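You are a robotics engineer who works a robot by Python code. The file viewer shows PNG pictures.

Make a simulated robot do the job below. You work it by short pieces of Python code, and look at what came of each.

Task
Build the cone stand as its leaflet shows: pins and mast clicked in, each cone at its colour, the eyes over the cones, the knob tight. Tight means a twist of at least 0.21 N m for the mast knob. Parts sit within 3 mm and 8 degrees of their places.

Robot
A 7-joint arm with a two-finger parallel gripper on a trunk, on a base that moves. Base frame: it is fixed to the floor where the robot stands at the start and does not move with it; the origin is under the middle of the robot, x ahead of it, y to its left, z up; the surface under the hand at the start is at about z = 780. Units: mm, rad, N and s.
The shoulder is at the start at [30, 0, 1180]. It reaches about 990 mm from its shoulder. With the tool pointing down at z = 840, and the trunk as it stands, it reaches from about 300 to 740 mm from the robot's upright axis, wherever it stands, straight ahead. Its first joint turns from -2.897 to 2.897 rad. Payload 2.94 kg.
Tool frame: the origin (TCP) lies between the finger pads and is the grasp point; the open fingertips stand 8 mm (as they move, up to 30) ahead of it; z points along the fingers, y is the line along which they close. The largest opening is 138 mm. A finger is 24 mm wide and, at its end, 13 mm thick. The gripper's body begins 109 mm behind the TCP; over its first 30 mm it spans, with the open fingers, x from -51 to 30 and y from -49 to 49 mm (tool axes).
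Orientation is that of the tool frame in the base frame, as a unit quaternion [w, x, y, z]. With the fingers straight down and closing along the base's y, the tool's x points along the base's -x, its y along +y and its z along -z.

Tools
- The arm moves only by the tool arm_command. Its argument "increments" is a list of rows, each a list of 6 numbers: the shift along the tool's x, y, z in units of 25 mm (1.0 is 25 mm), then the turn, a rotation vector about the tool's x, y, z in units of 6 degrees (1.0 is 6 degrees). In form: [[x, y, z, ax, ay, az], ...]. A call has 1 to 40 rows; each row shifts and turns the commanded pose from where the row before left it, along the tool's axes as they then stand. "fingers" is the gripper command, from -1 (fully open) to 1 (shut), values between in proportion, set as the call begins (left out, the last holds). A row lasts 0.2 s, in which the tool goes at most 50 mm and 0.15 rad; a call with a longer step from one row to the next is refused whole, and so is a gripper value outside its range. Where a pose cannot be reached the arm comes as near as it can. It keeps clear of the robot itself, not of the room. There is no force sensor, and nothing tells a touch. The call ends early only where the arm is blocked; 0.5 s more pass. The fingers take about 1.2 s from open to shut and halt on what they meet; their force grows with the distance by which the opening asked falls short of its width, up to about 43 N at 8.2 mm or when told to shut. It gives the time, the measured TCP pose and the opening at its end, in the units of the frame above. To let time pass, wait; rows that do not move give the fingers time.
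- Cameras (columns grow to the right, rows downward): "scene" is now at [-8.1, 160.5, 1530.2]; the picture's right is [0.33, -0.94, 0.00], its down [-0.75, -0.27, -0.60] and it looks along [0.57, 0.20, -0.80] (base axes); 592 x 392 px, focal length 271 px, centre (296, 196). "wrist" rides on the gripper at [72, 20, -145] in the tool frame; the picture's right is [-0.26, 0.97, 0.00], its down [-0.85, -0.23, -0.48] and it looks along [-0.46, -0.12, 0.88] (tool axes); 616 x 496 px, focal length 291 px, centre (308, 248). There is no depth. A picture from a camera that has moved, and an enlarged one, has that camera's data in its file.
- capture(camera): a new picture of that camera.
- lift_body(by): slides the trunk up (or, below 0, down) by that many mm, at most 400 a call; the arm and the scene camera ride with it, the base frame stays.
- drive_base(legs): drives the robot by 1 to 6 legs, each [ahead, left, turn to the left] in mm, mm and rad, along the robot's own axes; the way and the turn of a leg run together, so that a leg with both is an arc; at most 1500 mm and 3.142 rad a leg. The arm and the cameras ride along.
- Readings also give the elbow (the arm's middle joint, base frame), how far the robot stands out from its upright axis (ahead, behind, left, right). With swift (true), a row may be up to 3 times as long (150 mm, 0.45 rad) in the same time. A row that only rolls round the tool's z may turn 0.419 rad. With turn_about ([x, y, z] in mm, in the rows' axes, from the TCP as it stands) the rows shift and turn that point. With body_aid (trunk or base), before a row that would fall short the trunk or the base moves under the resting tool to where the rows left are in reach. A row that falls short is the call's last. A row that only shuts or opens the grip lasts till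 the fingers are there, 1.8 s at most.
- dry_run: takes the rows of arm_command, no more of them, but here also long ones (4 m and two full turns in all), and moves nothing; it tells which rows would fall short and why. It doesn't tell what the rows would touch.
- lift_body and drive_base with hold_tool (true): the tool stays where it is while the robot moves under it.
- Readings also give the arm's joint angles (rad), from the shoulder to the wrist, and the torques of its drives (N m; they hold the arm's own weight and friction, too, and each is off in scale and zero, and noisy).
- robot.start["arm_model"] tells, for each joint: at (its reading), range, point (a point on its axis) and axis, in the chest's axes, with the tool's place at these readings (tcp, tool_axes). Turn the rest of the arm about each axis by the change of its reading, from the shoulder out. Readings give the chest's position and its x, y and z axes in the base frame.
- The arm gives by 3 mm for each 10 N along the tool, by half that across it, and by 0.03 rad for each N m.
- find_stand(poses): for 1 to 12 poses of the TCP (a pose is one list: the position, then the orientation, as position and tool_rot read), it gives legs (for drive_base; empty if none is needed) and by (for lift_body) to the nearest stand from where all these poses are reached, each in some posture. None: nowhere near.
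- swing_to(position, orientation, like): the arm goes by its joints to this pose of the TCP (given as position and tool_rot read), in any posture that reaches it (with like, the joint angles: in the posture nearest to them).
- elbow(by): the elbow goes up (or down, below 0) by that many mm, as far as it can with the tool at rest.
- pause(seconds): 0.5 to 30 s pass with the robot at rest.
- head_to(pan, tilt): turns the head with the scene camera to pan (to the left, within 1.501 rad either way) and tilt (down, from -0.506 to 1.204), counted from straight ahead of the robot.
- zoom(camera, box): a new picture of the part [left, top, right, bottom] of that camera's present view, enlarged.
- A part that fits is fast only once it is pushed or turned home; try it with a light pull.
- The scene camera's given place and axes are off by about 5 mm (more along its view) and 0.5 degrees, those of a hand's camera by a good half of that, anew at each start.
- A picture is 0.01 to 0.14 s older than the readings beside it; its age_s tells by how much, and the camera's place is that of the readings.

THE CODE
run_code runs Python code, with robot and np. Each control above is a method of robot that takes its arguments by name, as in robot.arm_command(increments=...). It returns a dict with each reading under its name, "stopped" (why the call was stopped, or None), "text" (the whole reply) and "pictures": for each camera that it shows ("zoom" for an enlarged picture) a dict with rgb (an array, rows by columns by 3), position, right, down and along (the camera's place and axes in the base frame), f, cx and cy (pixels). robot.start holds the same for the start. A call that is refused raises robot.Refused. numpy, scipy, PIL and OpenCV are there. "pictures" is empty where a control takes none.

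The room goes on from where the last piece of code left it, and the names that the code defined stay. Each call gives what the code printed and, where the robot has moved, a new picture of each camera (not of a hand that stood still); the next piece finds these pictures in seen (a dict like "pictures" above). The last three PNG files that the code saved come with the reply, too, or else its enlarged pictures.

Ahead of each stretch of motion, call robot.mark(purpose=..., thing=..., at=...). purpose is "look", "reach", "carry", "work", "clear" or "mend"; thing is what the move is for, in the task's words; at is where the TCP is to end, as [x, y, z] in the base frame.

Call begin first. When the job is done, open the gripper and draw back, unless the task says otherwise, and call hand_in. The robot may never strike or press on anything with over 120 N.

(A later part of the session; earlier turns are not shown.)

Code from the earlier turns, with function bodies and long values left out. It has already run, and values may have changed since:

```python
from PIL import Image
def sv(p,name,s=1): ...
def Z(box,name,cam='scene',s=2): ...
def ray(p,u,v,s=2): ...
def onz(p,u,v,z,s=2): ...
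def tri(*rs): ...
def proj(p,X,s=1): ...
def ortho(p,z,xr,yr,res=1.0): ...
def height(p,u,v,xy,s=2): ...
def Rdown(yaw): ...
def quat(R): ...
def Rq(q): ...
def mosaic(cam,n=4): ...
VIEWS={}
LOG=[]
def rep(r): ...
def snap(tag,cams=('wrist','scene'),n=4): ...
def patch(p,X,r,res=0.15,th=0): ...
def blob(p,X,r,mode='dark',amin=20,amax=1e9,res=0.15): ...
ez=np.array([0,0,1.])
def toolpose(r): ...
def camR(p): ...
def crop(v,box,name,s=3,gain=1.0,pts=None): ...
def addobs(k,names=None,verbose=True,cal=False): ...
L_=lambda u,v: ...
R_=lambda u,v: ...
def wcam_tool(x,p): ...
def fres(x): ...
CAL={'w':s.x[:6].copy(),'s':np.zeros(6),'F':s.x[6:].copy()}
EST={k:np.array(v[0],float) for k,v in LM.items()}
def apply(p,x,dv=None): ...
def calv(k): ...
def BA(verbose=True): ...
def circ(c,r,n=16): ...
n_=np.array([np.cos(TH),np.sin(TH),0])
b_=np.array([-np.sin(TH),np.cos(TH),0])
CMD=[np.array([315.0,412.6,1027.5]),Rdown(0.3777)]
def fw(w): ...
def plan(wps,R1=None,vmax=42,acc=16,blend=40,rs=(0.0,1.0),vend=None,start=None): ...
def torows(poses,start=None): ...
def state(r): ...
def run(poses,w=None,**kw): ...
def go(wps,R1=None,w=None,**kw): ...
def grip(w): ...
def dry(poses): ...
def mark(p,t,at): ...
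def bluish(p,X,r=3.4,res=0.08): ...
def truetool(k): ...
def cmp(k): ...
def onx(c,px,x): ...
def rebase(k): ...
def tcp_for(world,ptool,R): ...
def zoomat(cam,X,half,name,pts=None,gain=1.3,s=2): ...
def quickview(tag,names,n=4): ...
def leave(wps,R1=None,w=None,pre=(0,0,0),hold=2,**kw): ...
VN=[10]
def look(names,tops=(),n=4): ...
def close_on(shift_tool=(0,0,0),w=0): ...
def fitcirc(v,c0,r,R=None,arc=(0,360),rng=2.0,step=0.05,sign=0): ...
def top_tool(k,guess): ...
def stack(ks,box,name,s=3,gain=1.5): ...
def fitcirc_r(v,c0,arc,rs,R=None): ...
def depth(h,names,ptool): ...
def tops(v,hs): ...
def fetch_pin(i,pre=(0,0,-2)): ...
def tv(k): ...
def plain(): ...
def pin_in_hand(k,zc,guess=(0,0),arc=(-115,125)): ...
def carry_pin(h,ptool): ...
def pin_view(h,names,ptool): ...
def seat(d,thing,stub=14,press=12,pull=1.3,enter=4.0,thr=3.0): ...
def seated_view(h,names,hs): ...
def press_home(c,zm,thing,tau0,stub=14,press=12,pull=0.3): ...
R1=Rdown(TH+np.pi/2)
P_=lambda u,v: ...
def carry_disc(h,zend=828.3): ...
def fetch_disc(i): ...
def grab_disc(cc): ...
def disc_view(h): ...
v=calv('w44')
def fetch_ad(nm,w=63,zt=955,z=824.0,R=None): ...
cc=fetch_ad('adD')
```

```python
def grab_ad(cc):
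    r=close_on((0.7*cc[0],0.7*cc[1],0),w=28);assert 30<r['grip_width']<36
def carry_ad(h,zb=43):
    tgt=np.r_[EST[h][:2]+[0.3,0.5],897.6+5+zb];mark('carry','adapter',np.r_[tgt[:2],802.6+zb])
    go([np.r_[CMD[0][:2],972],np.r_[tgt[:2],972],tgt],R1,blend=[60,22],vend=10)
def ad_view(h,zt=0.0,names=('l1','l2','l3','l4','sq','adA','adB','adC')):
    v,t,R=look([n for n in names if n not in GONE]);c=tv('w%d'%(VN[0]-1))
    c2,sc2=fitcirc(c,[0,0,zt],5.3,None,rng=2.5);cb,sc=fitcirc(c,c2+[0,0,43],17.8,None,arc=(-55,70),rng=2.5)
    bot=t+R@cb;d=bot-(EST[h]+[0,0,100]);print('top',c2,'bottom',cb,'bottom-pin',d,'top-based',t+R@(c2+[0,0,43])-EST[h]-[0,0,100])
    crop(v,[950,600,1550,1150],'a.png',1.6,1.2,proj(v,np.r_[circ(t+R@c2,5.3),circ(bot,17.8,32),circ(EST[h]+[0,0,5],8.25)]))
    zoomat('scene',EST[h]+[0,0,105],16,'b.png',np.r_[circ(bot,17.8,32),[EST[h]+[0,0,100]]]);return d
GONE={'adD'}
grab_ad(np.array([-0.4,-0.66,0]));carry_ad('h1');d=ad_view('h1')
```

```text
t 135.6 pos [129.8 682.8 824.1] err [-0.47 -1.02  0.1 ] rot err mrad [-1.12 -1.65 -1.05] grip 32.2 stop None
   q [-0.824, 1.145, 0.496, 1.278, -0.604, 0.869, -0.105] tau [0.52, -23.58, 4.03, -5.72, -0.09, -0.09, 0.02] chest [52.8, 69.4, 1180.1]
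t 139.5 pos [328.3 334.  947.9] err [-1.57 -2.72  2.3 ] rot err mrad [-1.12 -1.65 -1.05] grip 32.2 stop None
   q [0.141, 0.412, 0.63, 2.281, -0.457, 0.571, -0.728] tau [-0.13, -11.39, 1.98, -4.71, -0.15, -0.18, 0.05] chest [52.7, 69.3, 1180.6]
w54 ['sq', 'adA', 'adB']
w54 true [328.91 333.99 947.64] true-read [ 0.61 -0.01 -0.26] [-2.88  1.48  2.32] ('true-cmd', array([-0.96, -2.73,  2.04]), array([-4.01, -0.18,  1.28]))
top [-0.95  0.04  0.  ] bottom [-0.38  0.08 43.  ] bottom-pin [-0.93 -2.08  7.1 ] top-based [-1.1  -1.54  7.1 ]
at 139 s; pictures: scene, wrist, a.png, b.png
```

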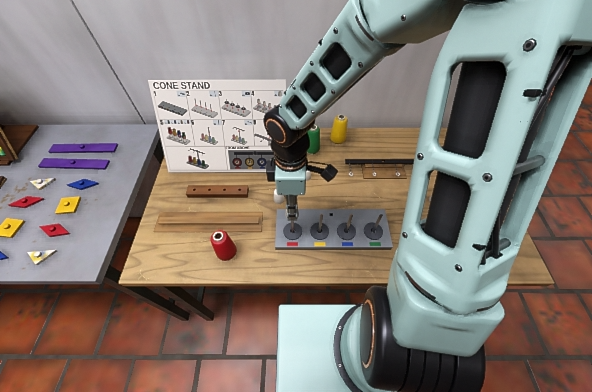

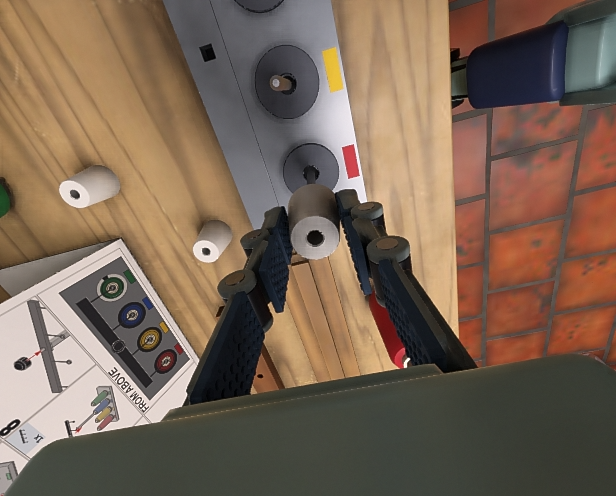

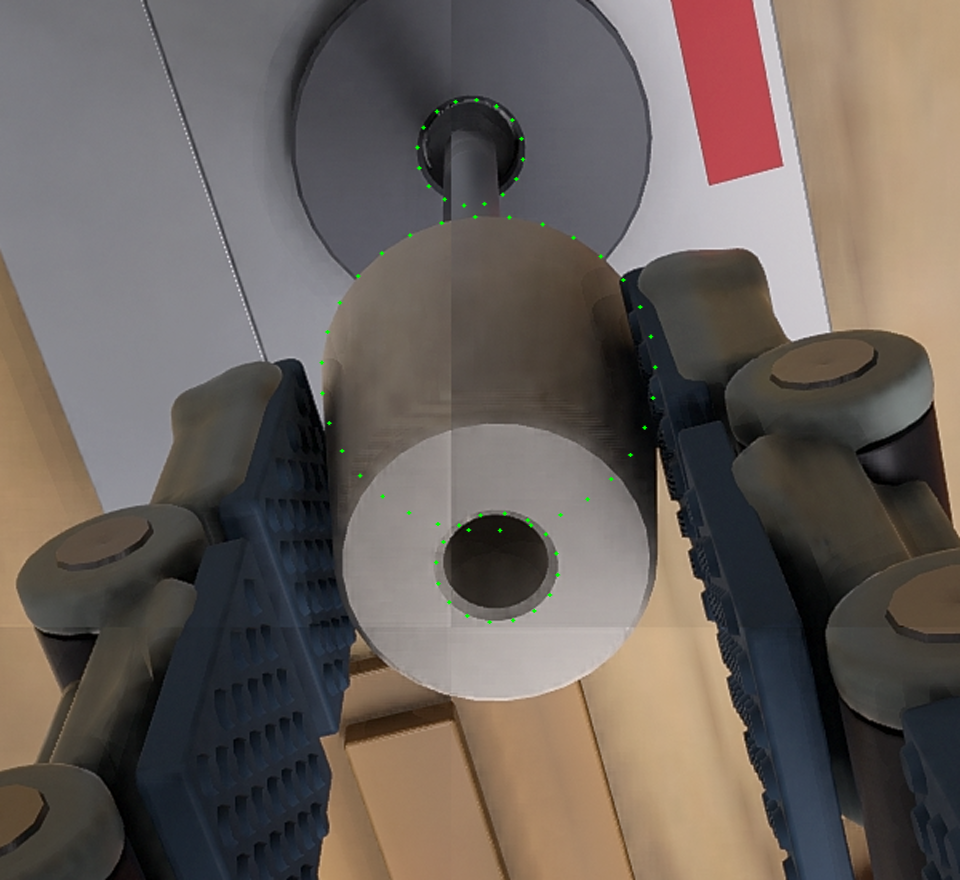

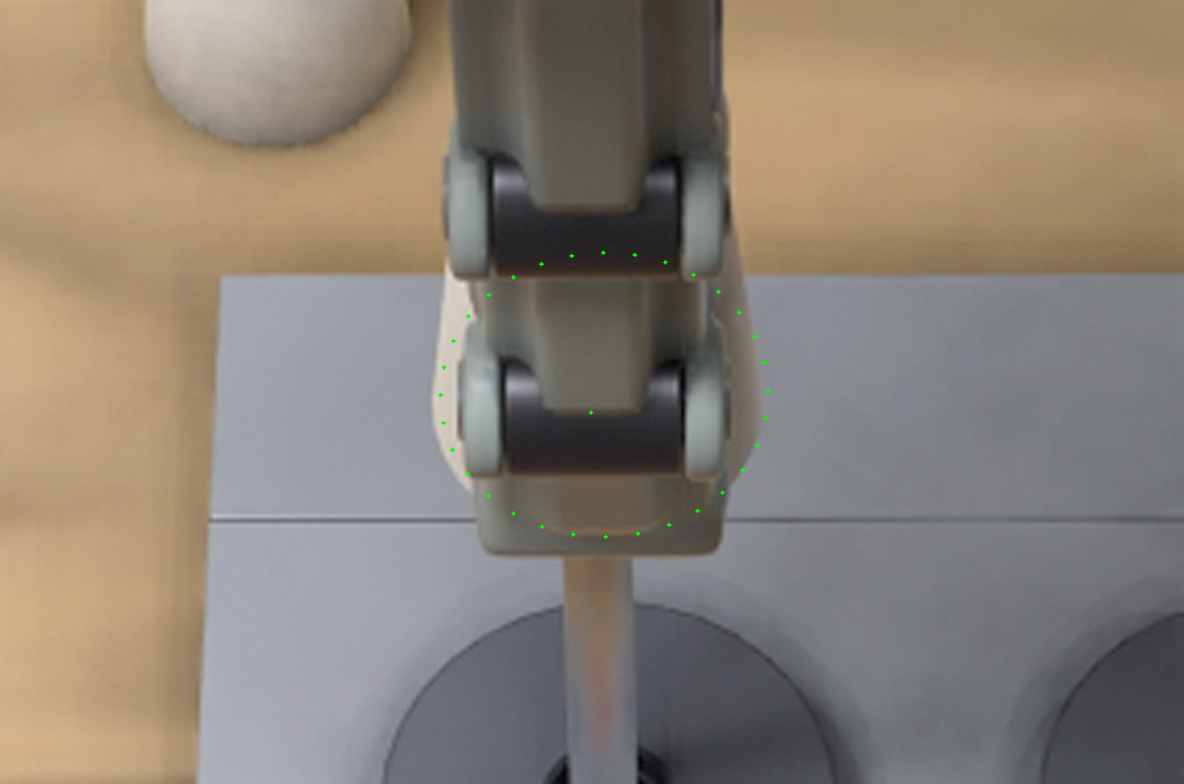

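```python
def lower_ad(d,zend=844.5):
    c=CMD[0]-np.r_[d[:2],0];zp=c[2]-d[2];mark('carry','adapter',np.r_[c[:2],zend])
    tau0=LOG[-1]['joint torques'][1]
    r=run([(np.r_[c[:2],z],R1) for z in (zp+4,zp,zp-4,zp-9)])
    if r['joint torques'][1]-tau0>3: print('CAUGHT');return False
    r=run([(np.r_[c[:2],z],R1) for z in np.interp(np.linspace(0,1,8)[1:],[0,.15,.7,.87,1],[zp-9,zp-20,zend+14,zend+4,zend])]);return True
def ad_done(h):
    k=plain();t,R=cmp(k);c=tv(k);c2,sc2=fitcirc(c,[0,0,0],5.3,None,rng=2.5,arc=(-120,120));print(c2,t-EST[h])
    crop(c,[850,650,1650,1400],'a.png',1.1,1.2)
ok=lower_ad(-1.3*n_-0.8*b_+7*ez);ad_done('h1')
```

```text
t 140.6 pos [329.7 335.  931.9] err [-1.08 -2.94  2.3 ] rot err mrad [-1.12 -1.65 -1.05] grip 32.2 stop None
   q [0.101, 0.457, 0.586, 2.279, -0.506, 0.531, -0.686] tau [0.54, -13.24, 2.0, -4.1, -0.16, -0.12, 0.06] chest [52.9, 69.4, 1180.6]
t 142.3 pos [330.9 336.9 849.2] err [ 0.12 -1.04  4.7 ] rot err mrad [-1.13 -1.65  2.26] grip 32.2 stop None
   q [-0.117, 0.66, 0.34, 2.262, -0.716, 0.325, -0.492] tau [-0.46, -10.18, 1.52, -2.07, -0.04, -1.07, 0.13] chest [50.9, 68.2, 1180.9]
w55 true [330.53 335.86 847.96] true-read [-0.37 -1.04 -1.24] [-3.17 -0.61  0.83] ('true-cmd', array([-0.25, -2.08,  3.46]), array([-4.29, -2.27,  3.09]))
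[-0.8  -0.06  0.  ] [ 0.9  -0.36 50.42]
at 142 s; pictures: scene, wrist, a.png
```

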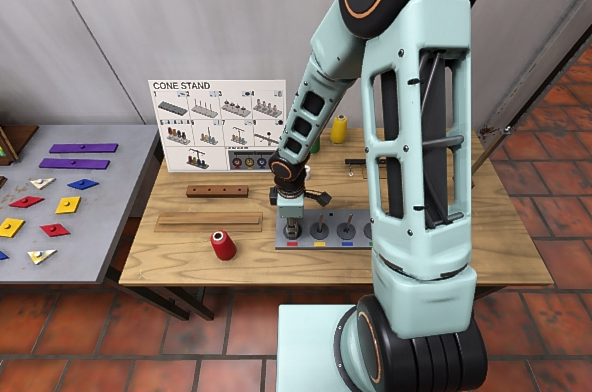

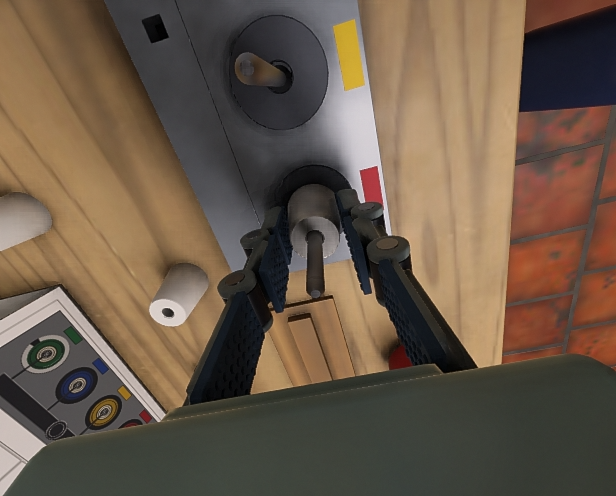

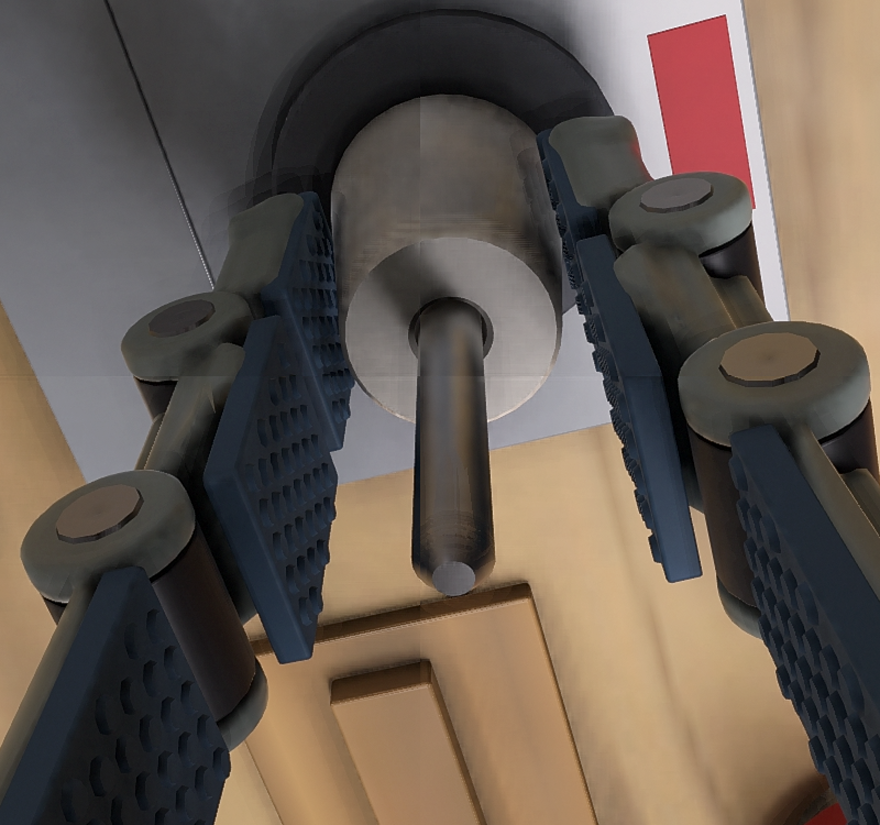

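```python
CMD[0]=CMD[0]+[-0.2,-1.2,0.5]
def fetch_ad(nm,w=50,zt=952,z=824.0,R=None,pre=(0,0,2)):
    R=R1 if R is None else R
    tgt=np.r_[EST[nm][:2],z];mark('reach','adapter',tgt)
    leave([np.r_[CMD[0][:2],zt],np.r_[tgt[:2],zt],tgt],R,w=w,pre=pre,blend=[22,45],vend=12)
    k=plain();t,R=cmp(k);c=tv(k)
    g=R.T@(np.r_[EST[nm][:2],822.5]-t)
    c2,sc2=fitcirc(c,g,5.3,None,rng=3.5);cb,sc=fitcirc(c,c2+[0,0,43],17.8,None,arc=(-70,85),rng=2);print('adapter top in tool',c2,sc2,'bottom',cb,sc)
    crop(c,[900,650,1700,1300],'a.png',1.0,1.2,proj(c,np.r_[circ(c2,13.2,32),circ(c2,5.3),circ(cb,17.8,32)]));GONE.add(nm);return c2
cc=fetch_ad('adA')
zs=zoomat('scene',EST['h1']+[0,0,40],20,'b.png',np.r_[circ(EST['h1']+[0,0,5],17.8,24),circ(EST['h1']+[0,0,48],13.2,24),circ(EST['h1']+[0,0,5],27.5,32),[EST['h1']+[0,0,100]]])
```

```text
t 145.4 pos [431.7 425.4 826.3] err [0.45 0.02 2.3 ] rot err mrad [-3.37 -4.96  3.39] grip 49.9 stop None
   q [-0.063, 0.916, 0.438, 1.785, -0.66, 0.59, -0.658] tau [0.37, -20.21, 2.96, -4.08, -0.15, -0.19, 0.06] chest [52.7, 69.0, 1180.0]
w56 true [431.5  423.55 825.55] true-read [-0.2  -1.85 -0.75] [-1.03  2.14 -1.53] ('true-cmd', array([ 0.26, -1.82,  1.55]), array([-4.4 , -2.81,  1.87]))
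adapter top in tool [-1.4  -0.57  3.04] 7.741454 bottom [-0.83 -0.4  46.04] 5.42265
at 145 s; pictures: scene, wrist, a.png, b.png
```

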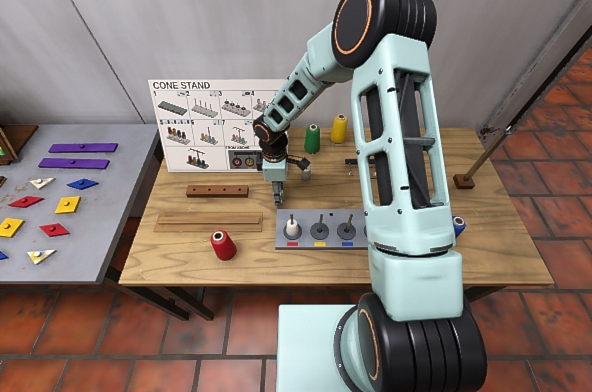

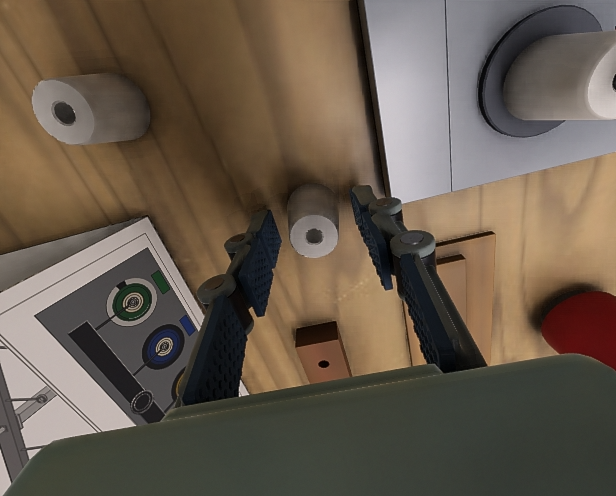

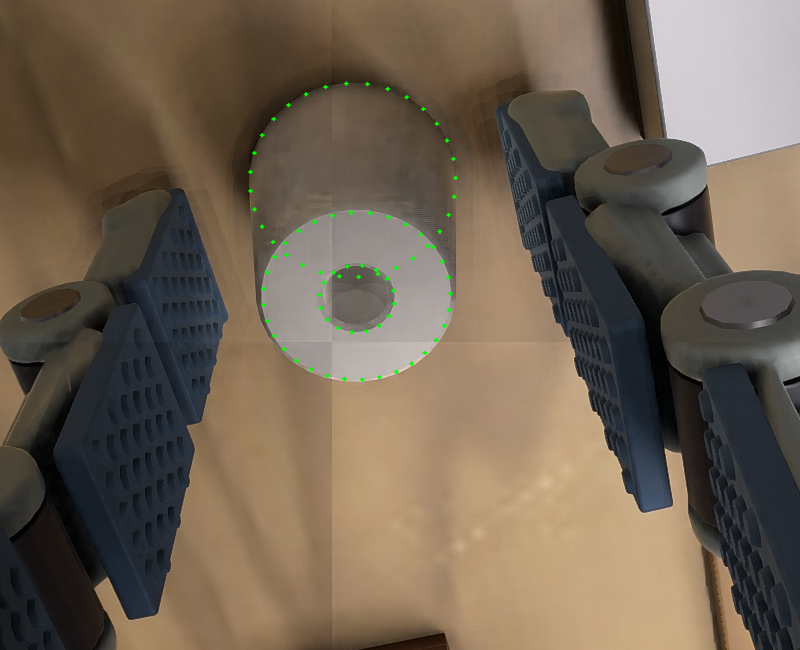

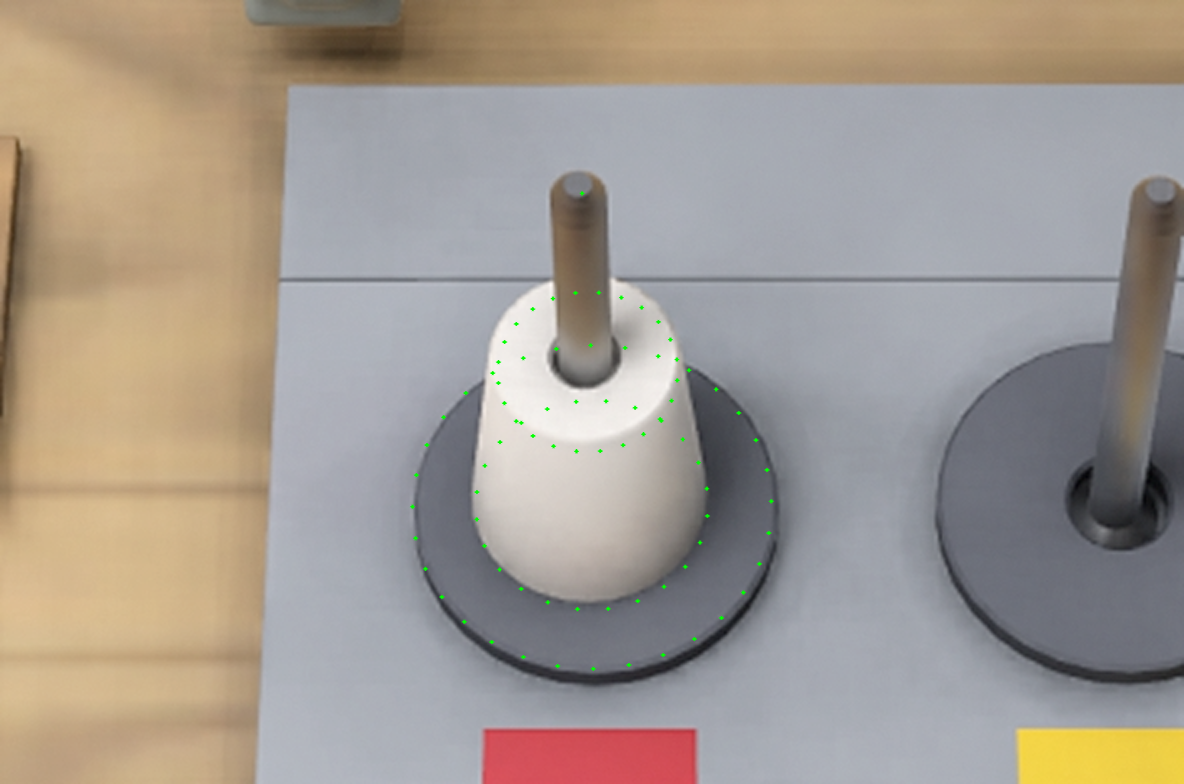

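```python
print(proj(zs,np.array([EST['h1']+[0,0,100],EST['h2']+[0,0,100],EST['h2'],EST['l1'],EST['sq']]),2))
v=calv('w56')
crop(v,[1850,0,2464,600],'a.png',1.8,1.3,proj(v,np.r_[circ(EST['h1']+[0,0,5],17.8,24),circ(EST['h1']+[0,0,48],13.2,24),circ(EST['h1']+[0,0,5],27.5,32),circ(EST['h1'],28,32)]))
v=calv('w55');crop(v,[850,0,1400,560],'b.png',2,1.5,proj(v,np.r_[circ(EST['h2']+[0,0,5],27.5,32),circ(EST['h2'],7),[EST['h2']+[0,0,100]]]))
```

```text
[[ 582.12  193.39]
 [1160.86  192.62]
 [1111.99  518.11]
 [ 590.26  765.01]
 [1344.86  190.87]]
at 145 s; pictures: a.png, b.png
```

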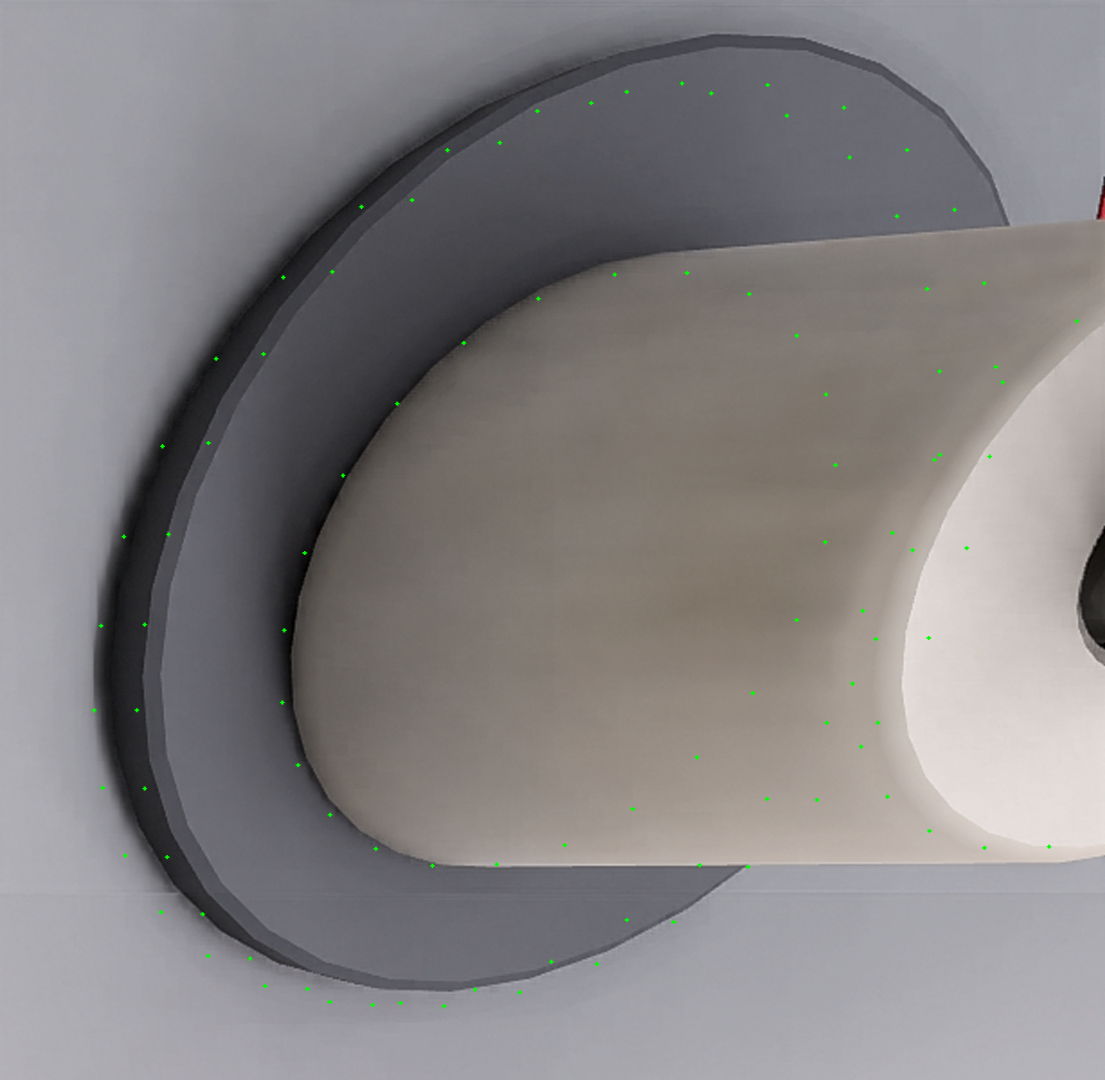

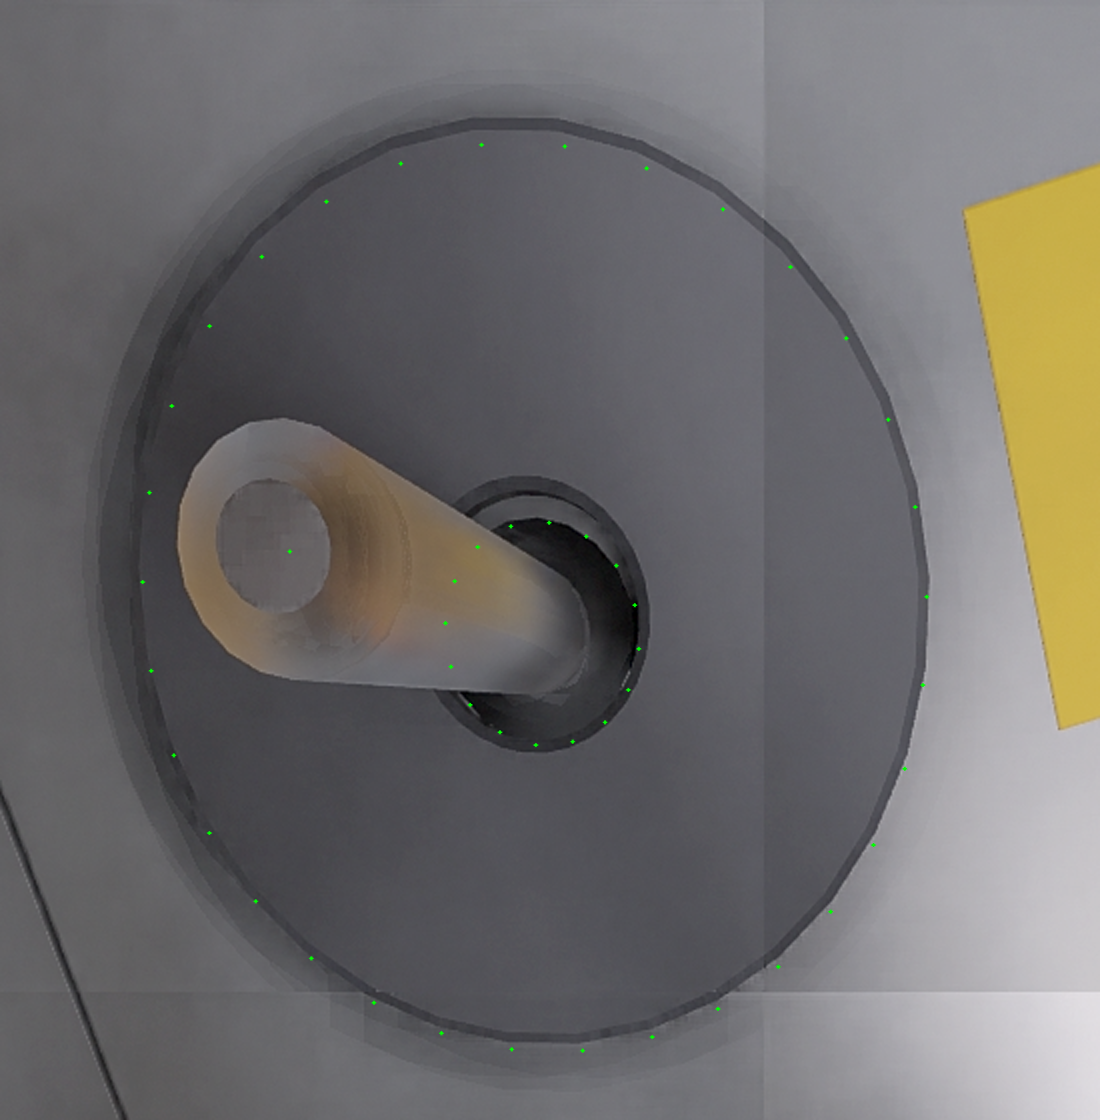

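```python
def ad_view(h,zt=0.0,names=('l1','l2','l3','l4','sq','adA','adB','adC')):
    v,t,R=look([n for n in names if n not in GONE]);c=tv('w%d'%(VN[0]-1))
    c2,sc2=fitcirc(c,[0,0,zt],5.3,None,rng=2.5);cb,sc=fitcirc(c,c2+[0,0,44],17.8,None,arc=(-55,70),rng=2.5)
    bot=t+R@cb;d=bot-(EST[h]+[0,0,100]);print('top',c2,'bottom',cb,'bottom-pin',d,'n,b',d@n_,d@b_)
    crop(v,[950,600,1550,1150],'a.png',1.4,1.2,proj(v,np.r_[circ(t+R@c2,5.3),circ(bot,17.8,32),circ(EST[h],7)]))
    zoomat('scene',EST[h]+[0,0,105],16,'b.png',np.r_[circ(bot,17.8,32),[EST[h]+[0,0,100]]]);return d
grab_ad(np.array([-0.7,-0.4,0]));carry_ad('h2',46);d=ad_view('h2',2.0)
```

```text
t 146.7 pos [432.1 425.7 826.1] err [ 0.77 -0.24  2.1 ] rot err mrad [-3.37 -4.96  3.39] grip 30.7 stop None
   q [-0.065, 0.918, 0.438, 1.784, -0.66, 0.592, -0.658] tau [0.5, -19.49, 3.47, -4.39, -0.09, -0.08, 0.0] chest [52.8, 69.1, 1180.0]
t 149.4 pos [360.4 262.2 950.4] err [ 1.03 -0.12  1.8 ] rot err mrad [-3.37 -4.96  3.39] grip 30.7 stop None
   q [0.372, 0.36, 0.635, 2.351, -0.429, 0.538, -0.963] tau [0.07, -10.77, 1.6, -4.82, -0.18, -0.2, 0.03] chest [52.7, 69.1, 1180.0]
w57 ['sq', 'adB']
w57 true [359.76 262.9  949.54] true-read [-0.64  0.7  -0.86] [-0.59  1.7  -0.25] ('true-cmd', array([0.4 , 0.59, 0.94]), array([-3.96, -3.26,  3.14]))
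top [-0.95 -0.06  2.  ] bottom [-0.81  0.08 46.  ] bottom-pin [0.37 1.61 6.06] n,b 0.9408999206752174 1.3630719872889372
at 149 s; pictures: scene, wrist, a.png, b.png
```

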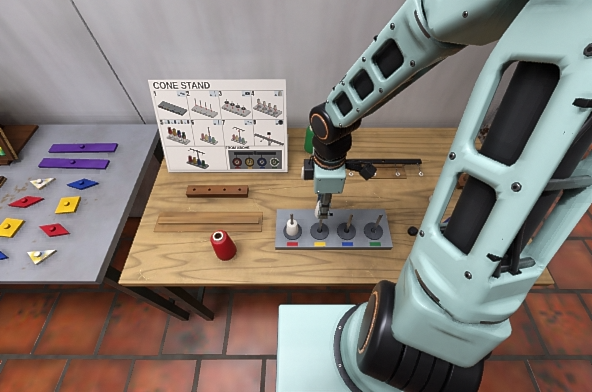

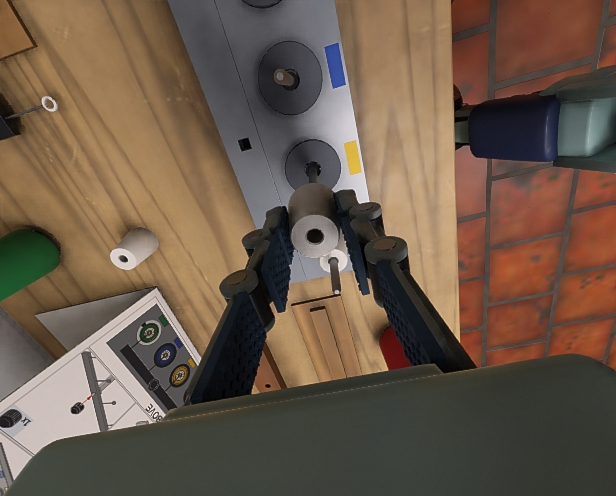

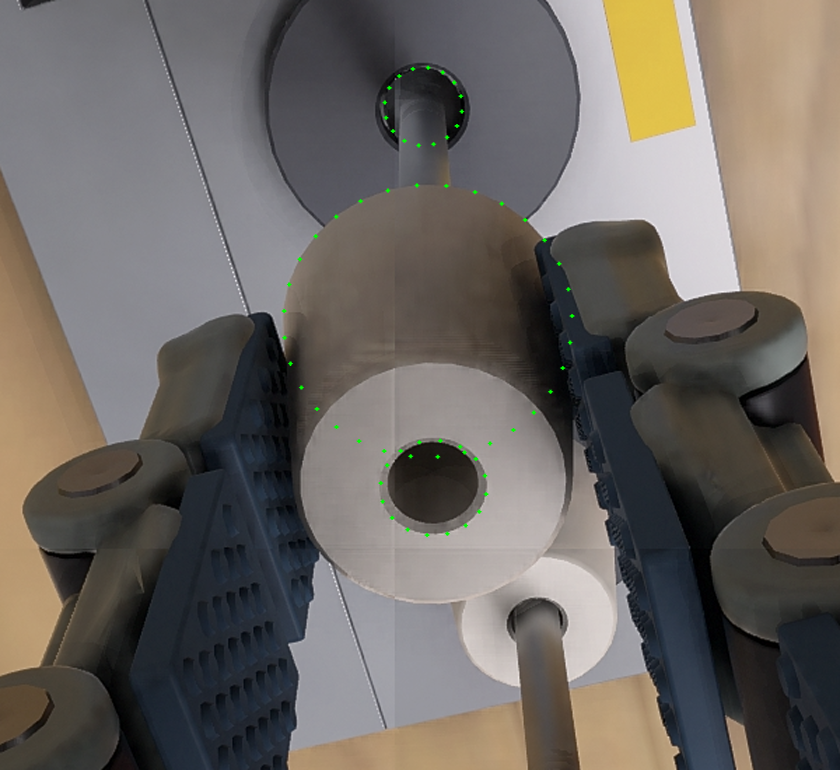

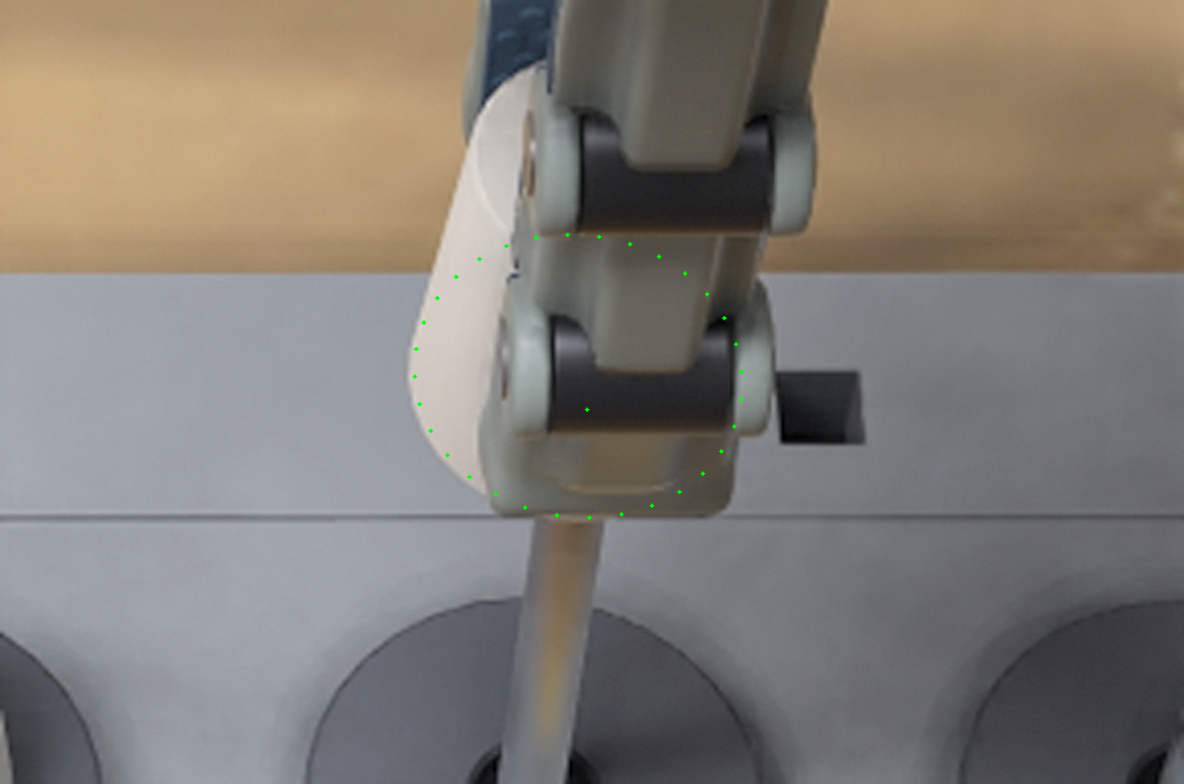

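```python
ok=lower_ad(0.9*n_+1.6*b_+6*ez,847.5);ad_done('h2')
v=calv('w57');X,a=bluish(v,EST['h1']+[0,0,100]);print('h1 top on plane',(X-EST['h1'])@n_,(X-EST['h1'])@b_,a)
crop(v,[1250,1000,1450,1250],'b.png',4,1.2,proj(v,np.r_[[EST['h1']+[0,0,100]],circ(EST['h1']+[0,0,50],13.2,24)]))
```

```text
t 150.7 pos [358.8 260.9 935.1] err [-0.32  0.4   1.5 ] rot err mrad [-3.37 -4.96  3.39] grip 30.7 stop None
   q [0.335, 0.396, 0.592, 2.361, -0.482, 0.492, -0.922] tau [0.97, -11.86, 2.03, -4.06, -0.01, 0.03, -0.04] chest [52.9, 69.1, 1180.0]
t 152.3 pos [357.6 260.9 851.6] err [-1.52  0.4   4.1 ] rot err mrad [-1.72 -6.09  3.39] grip 30.7 stop None
   q [0.073, 0.616, 0.297, 2.349, -0.73, 0.26, -0.688] tau [1.93, -9.99, -0.27, -3.15, -0.3, 0.02, -0.02] chest [50.8, 68.1, 1181.3]
w58 true [358.84 260.96 850.61] true-read [ 1.24  0.06 -0.99] [-0.52  3.56  0.12] ('true-cmd', array([-0.28,  0.46,  3.11]), array([-2.23, -2.52,  3.51]))
[0.15 0.15 0.  ] [-0.32 -0.87 53.13]
h1 top on plane 1.3622112340923218 0.6748440079628657 10.931200000000002
at 152 s; pictures: scene, wrist, a.png, b.png
```

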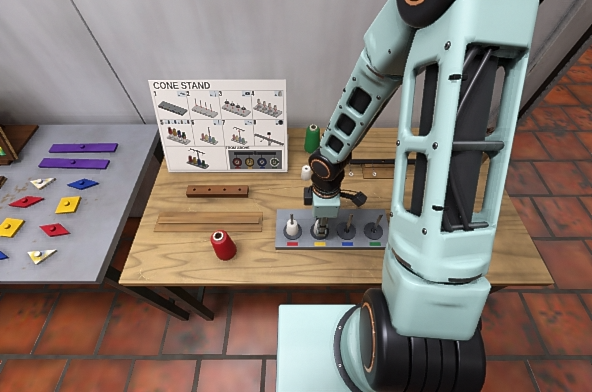

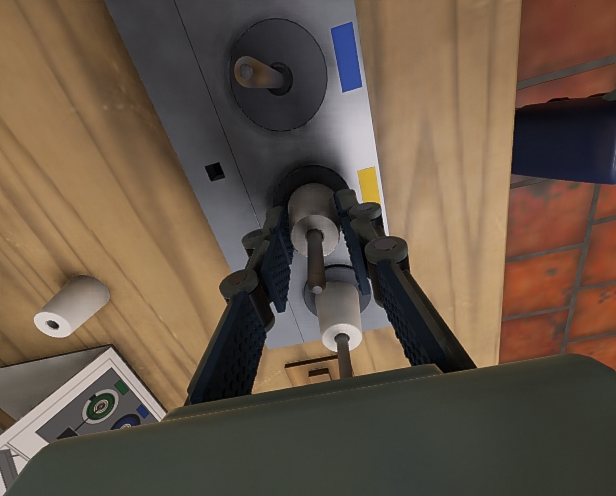

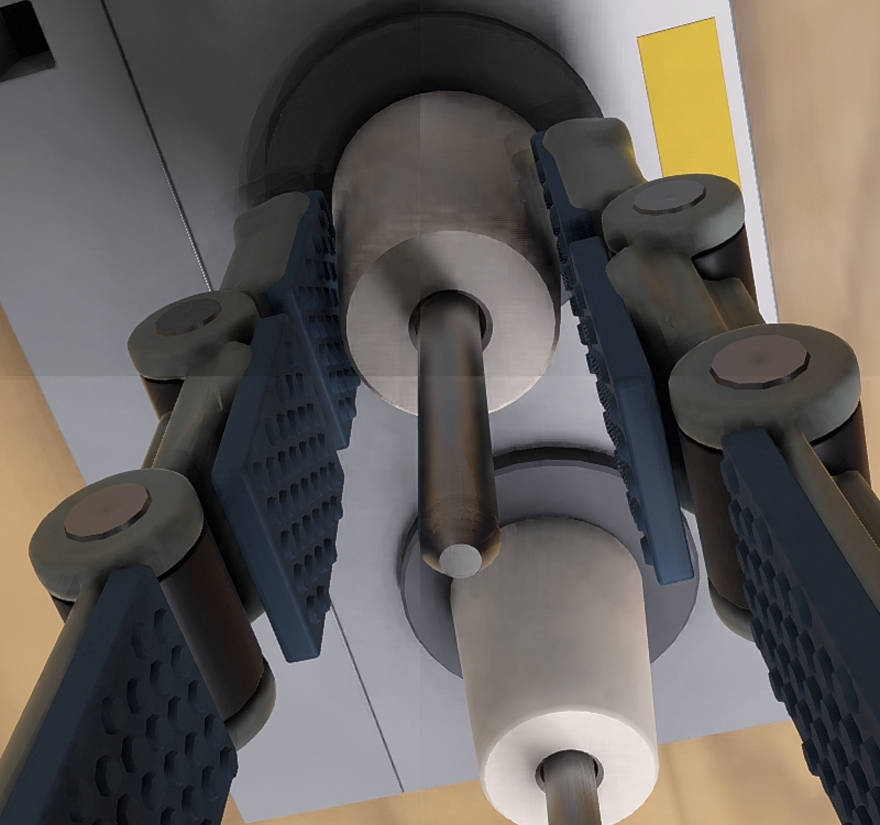

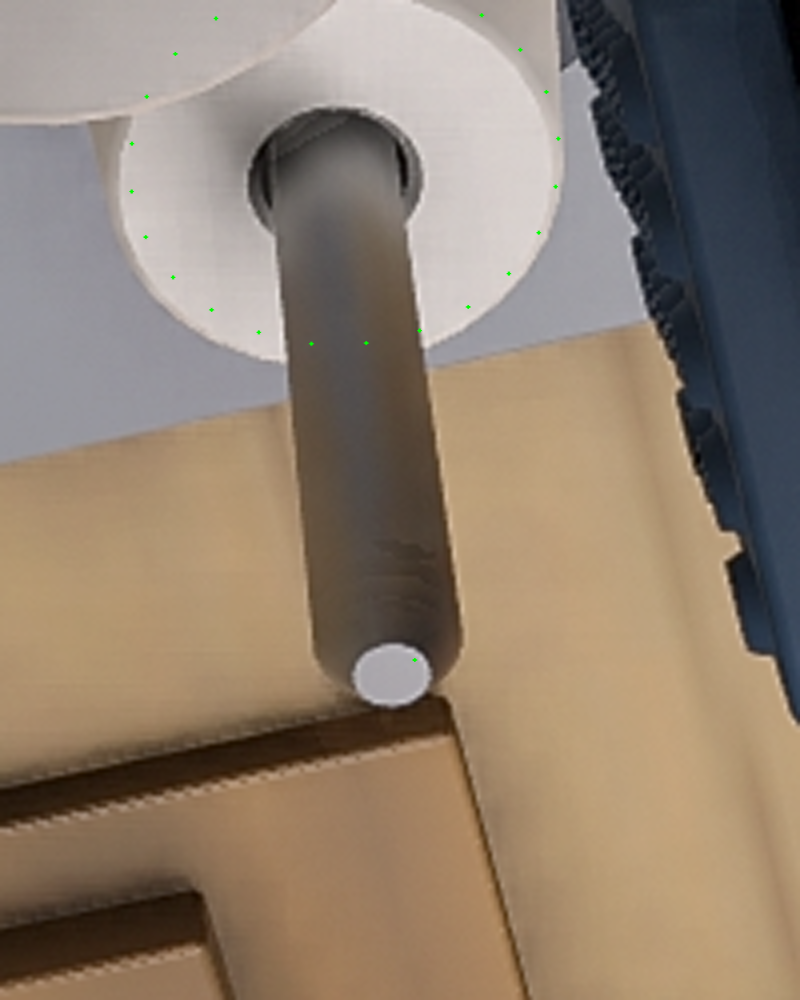

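```python
def ab(X): X=np.array(X);return np.array([X@n_,X@b_,X[2]])
s0c,s1c,w1c=calv('s0'),calv('s1'),calv('w1')
br=onz(s1c,480+667,380+310,779.6,1);bl=onz(s1c,480+192,380+309,779.6,1);print('leaflet bottom',ab(br),ab(bl))
for z in (1000,1040,1080): print(z,ab(onz(s0c,269.5*4,96*4,z,1)),ab(onz(s1c,286*4,80.5*4,z,1)))
print('adB',ab(EST['adB']),'h1',ab(EST['h1']),'sq',ab(EST['sq']))
zc=Z([290,105,360,160],'a.png');zc=apply(zc,CAL['s'])
Image.fromarray(VIEWS['w57']['rgb'][700:1984,0:1000]).save('b.png')
```

```text
leaflet bottom [670.58 214.29 779.6 ] [672.15 635.79 779.6 ]
1000 [ 889.57  215.38 1000.  ] [ 881.32  214.15 1000.  ]
1040 [ 826.66  210.54 1040.  ] [ 819.71  211.42 1040.  ]
1080 [ 763.75  205.7  1080.  ] [ 758.1   208.68 1080.  ]
adB [652.51 146.37 822.34] h1 [430.25 191.47 797.35] sq [488.31  71.5  797.49]
at 152 s; pictures: a.png, b.png
```

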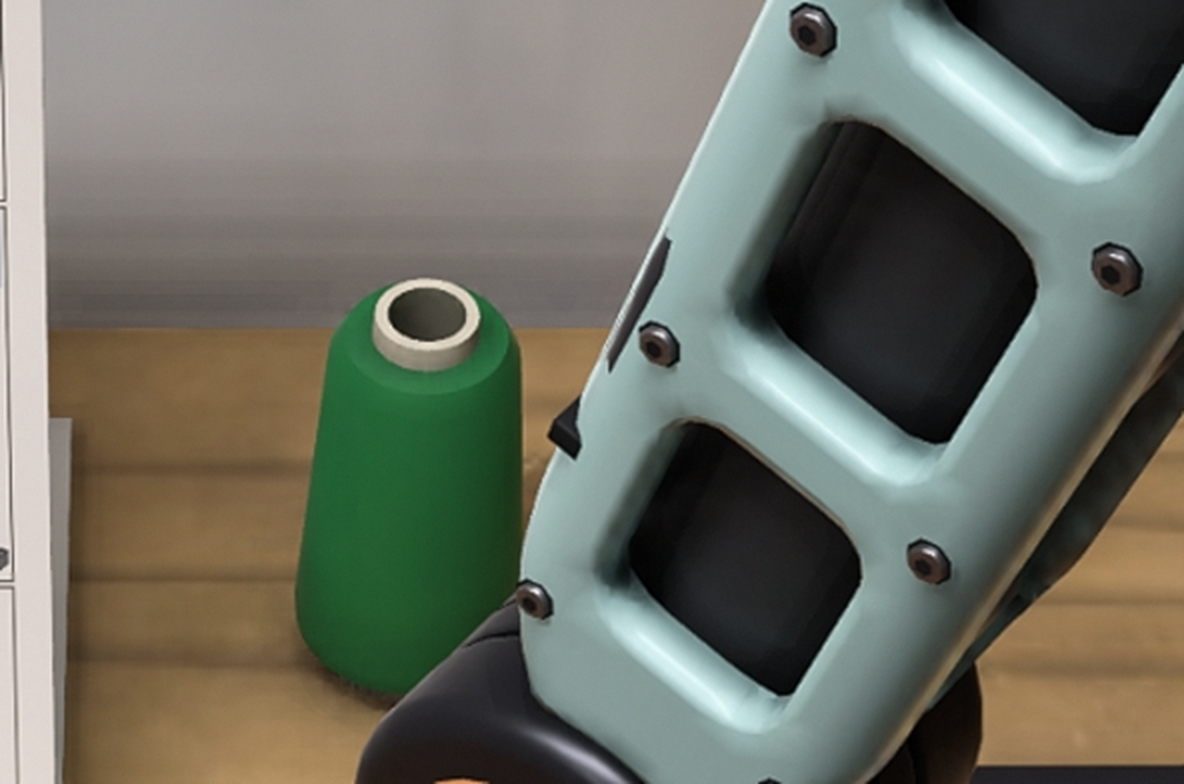

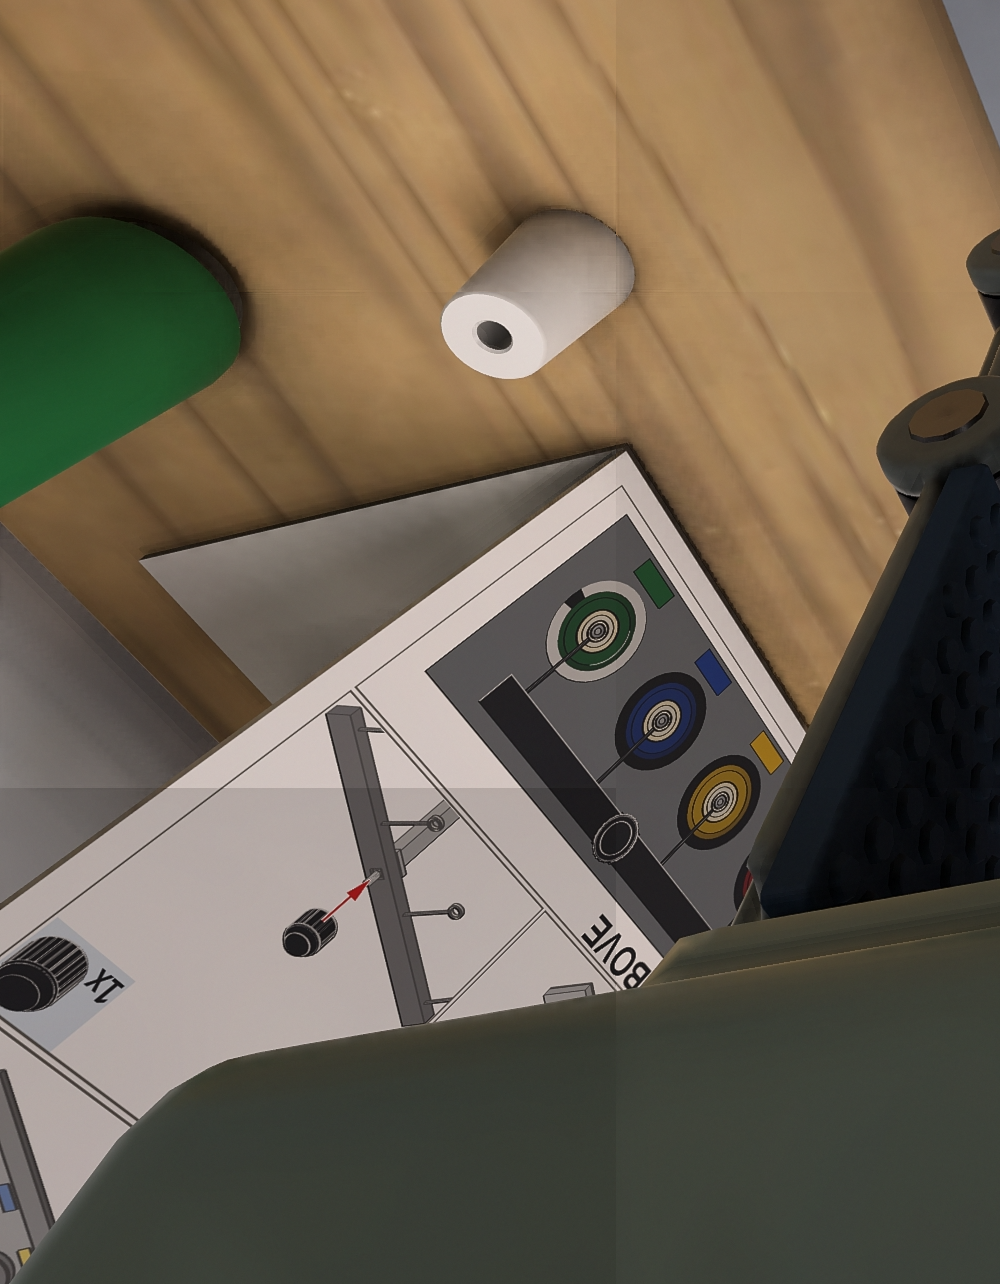

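```python
cc=fetch_ad('adB',z=823.5,pre=(0,0,2.5))
assert abs(cc[0])<4 and abs(cc[1])<3.5
zt=cc[2]-1.2
grab_ad(cc+[0.5,0,0]);carry_ad('h3',zt+45);d=ad_view('h3',zt+0.5)
```

```text
t 156.1 pos [553.8 377.3 825.2] err [0.78 1.31 1.7 ] rot err mrad [-1.12 -1.65 -6.6 ] grip 49.8 stop None
   q [0.126, 1.038, 0.463, 1.51, -0.611, 0.738, -0.967] tau [0.83, -22.44, 3.89, -4.83, -0.12, -0.16, -0.02] chest [53.0, 68.4, 1180.1]
w59 true [551.44 376.96 824.11] true-read [-2.36 -0.34 -1.09] [-0.03  1.72  3.74] ('true-cmd', array([-1.58,  0.98,  0.61]), array([-1.16,  0.07, -2.86]))
adapter top in tool [-0.15 -0.23  1.61] 8.230733 bottom [ 0.4  -0.28 44.61] 5.3722053
t 157.2 pos [553.5 374.9 823.2] err [ 0.25 -0.92 -0.3 ] rot err mrad [-1.12 -1.65 -6.6 ] grip 30.9 stop None
   q [0.127, 1.038, 0.463, 1.511, -0.611, 0.738, -0.969] tau [0.44, -22.22, 3.8, -5.19, -0.11, -0.05, 0.01] chest [53.0, 68.5, 1180.1]
t 160.3 pos [390.  187.8 946.3] err [ 1.09 -0.14 -1.71] rot err mrad [-1.12 -1.65 -3.82] grip 30.9 stop None
   q [0.62, 0.358, 0.632, 2.377, -0.438, 0.513, -1.197] tau [0.11, -10.64, 1.36, -4.75, -0.18, -0.19, 0.03] chest [52.9, 68.5, 1180.5]
w60 []
w60 true [387.87 187.53 946.28] true-read [-2.13 -0.27 -0.02] [-0.17 -0.24  3.04] ('true-cmd', array([-1.04, -0.41, -1.73]), array([-1.29, -1.9 , -0.78]))
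top [-0.22 -0.01  0.91] bottom [ 0.13 -0.02 44.91] bottom-pin [-0.58 -0.09  3.85] n,b -0.5735852603065419 0.1347134351569264
at 160 s; pictures: scene, wrist, a.png, b.png
```

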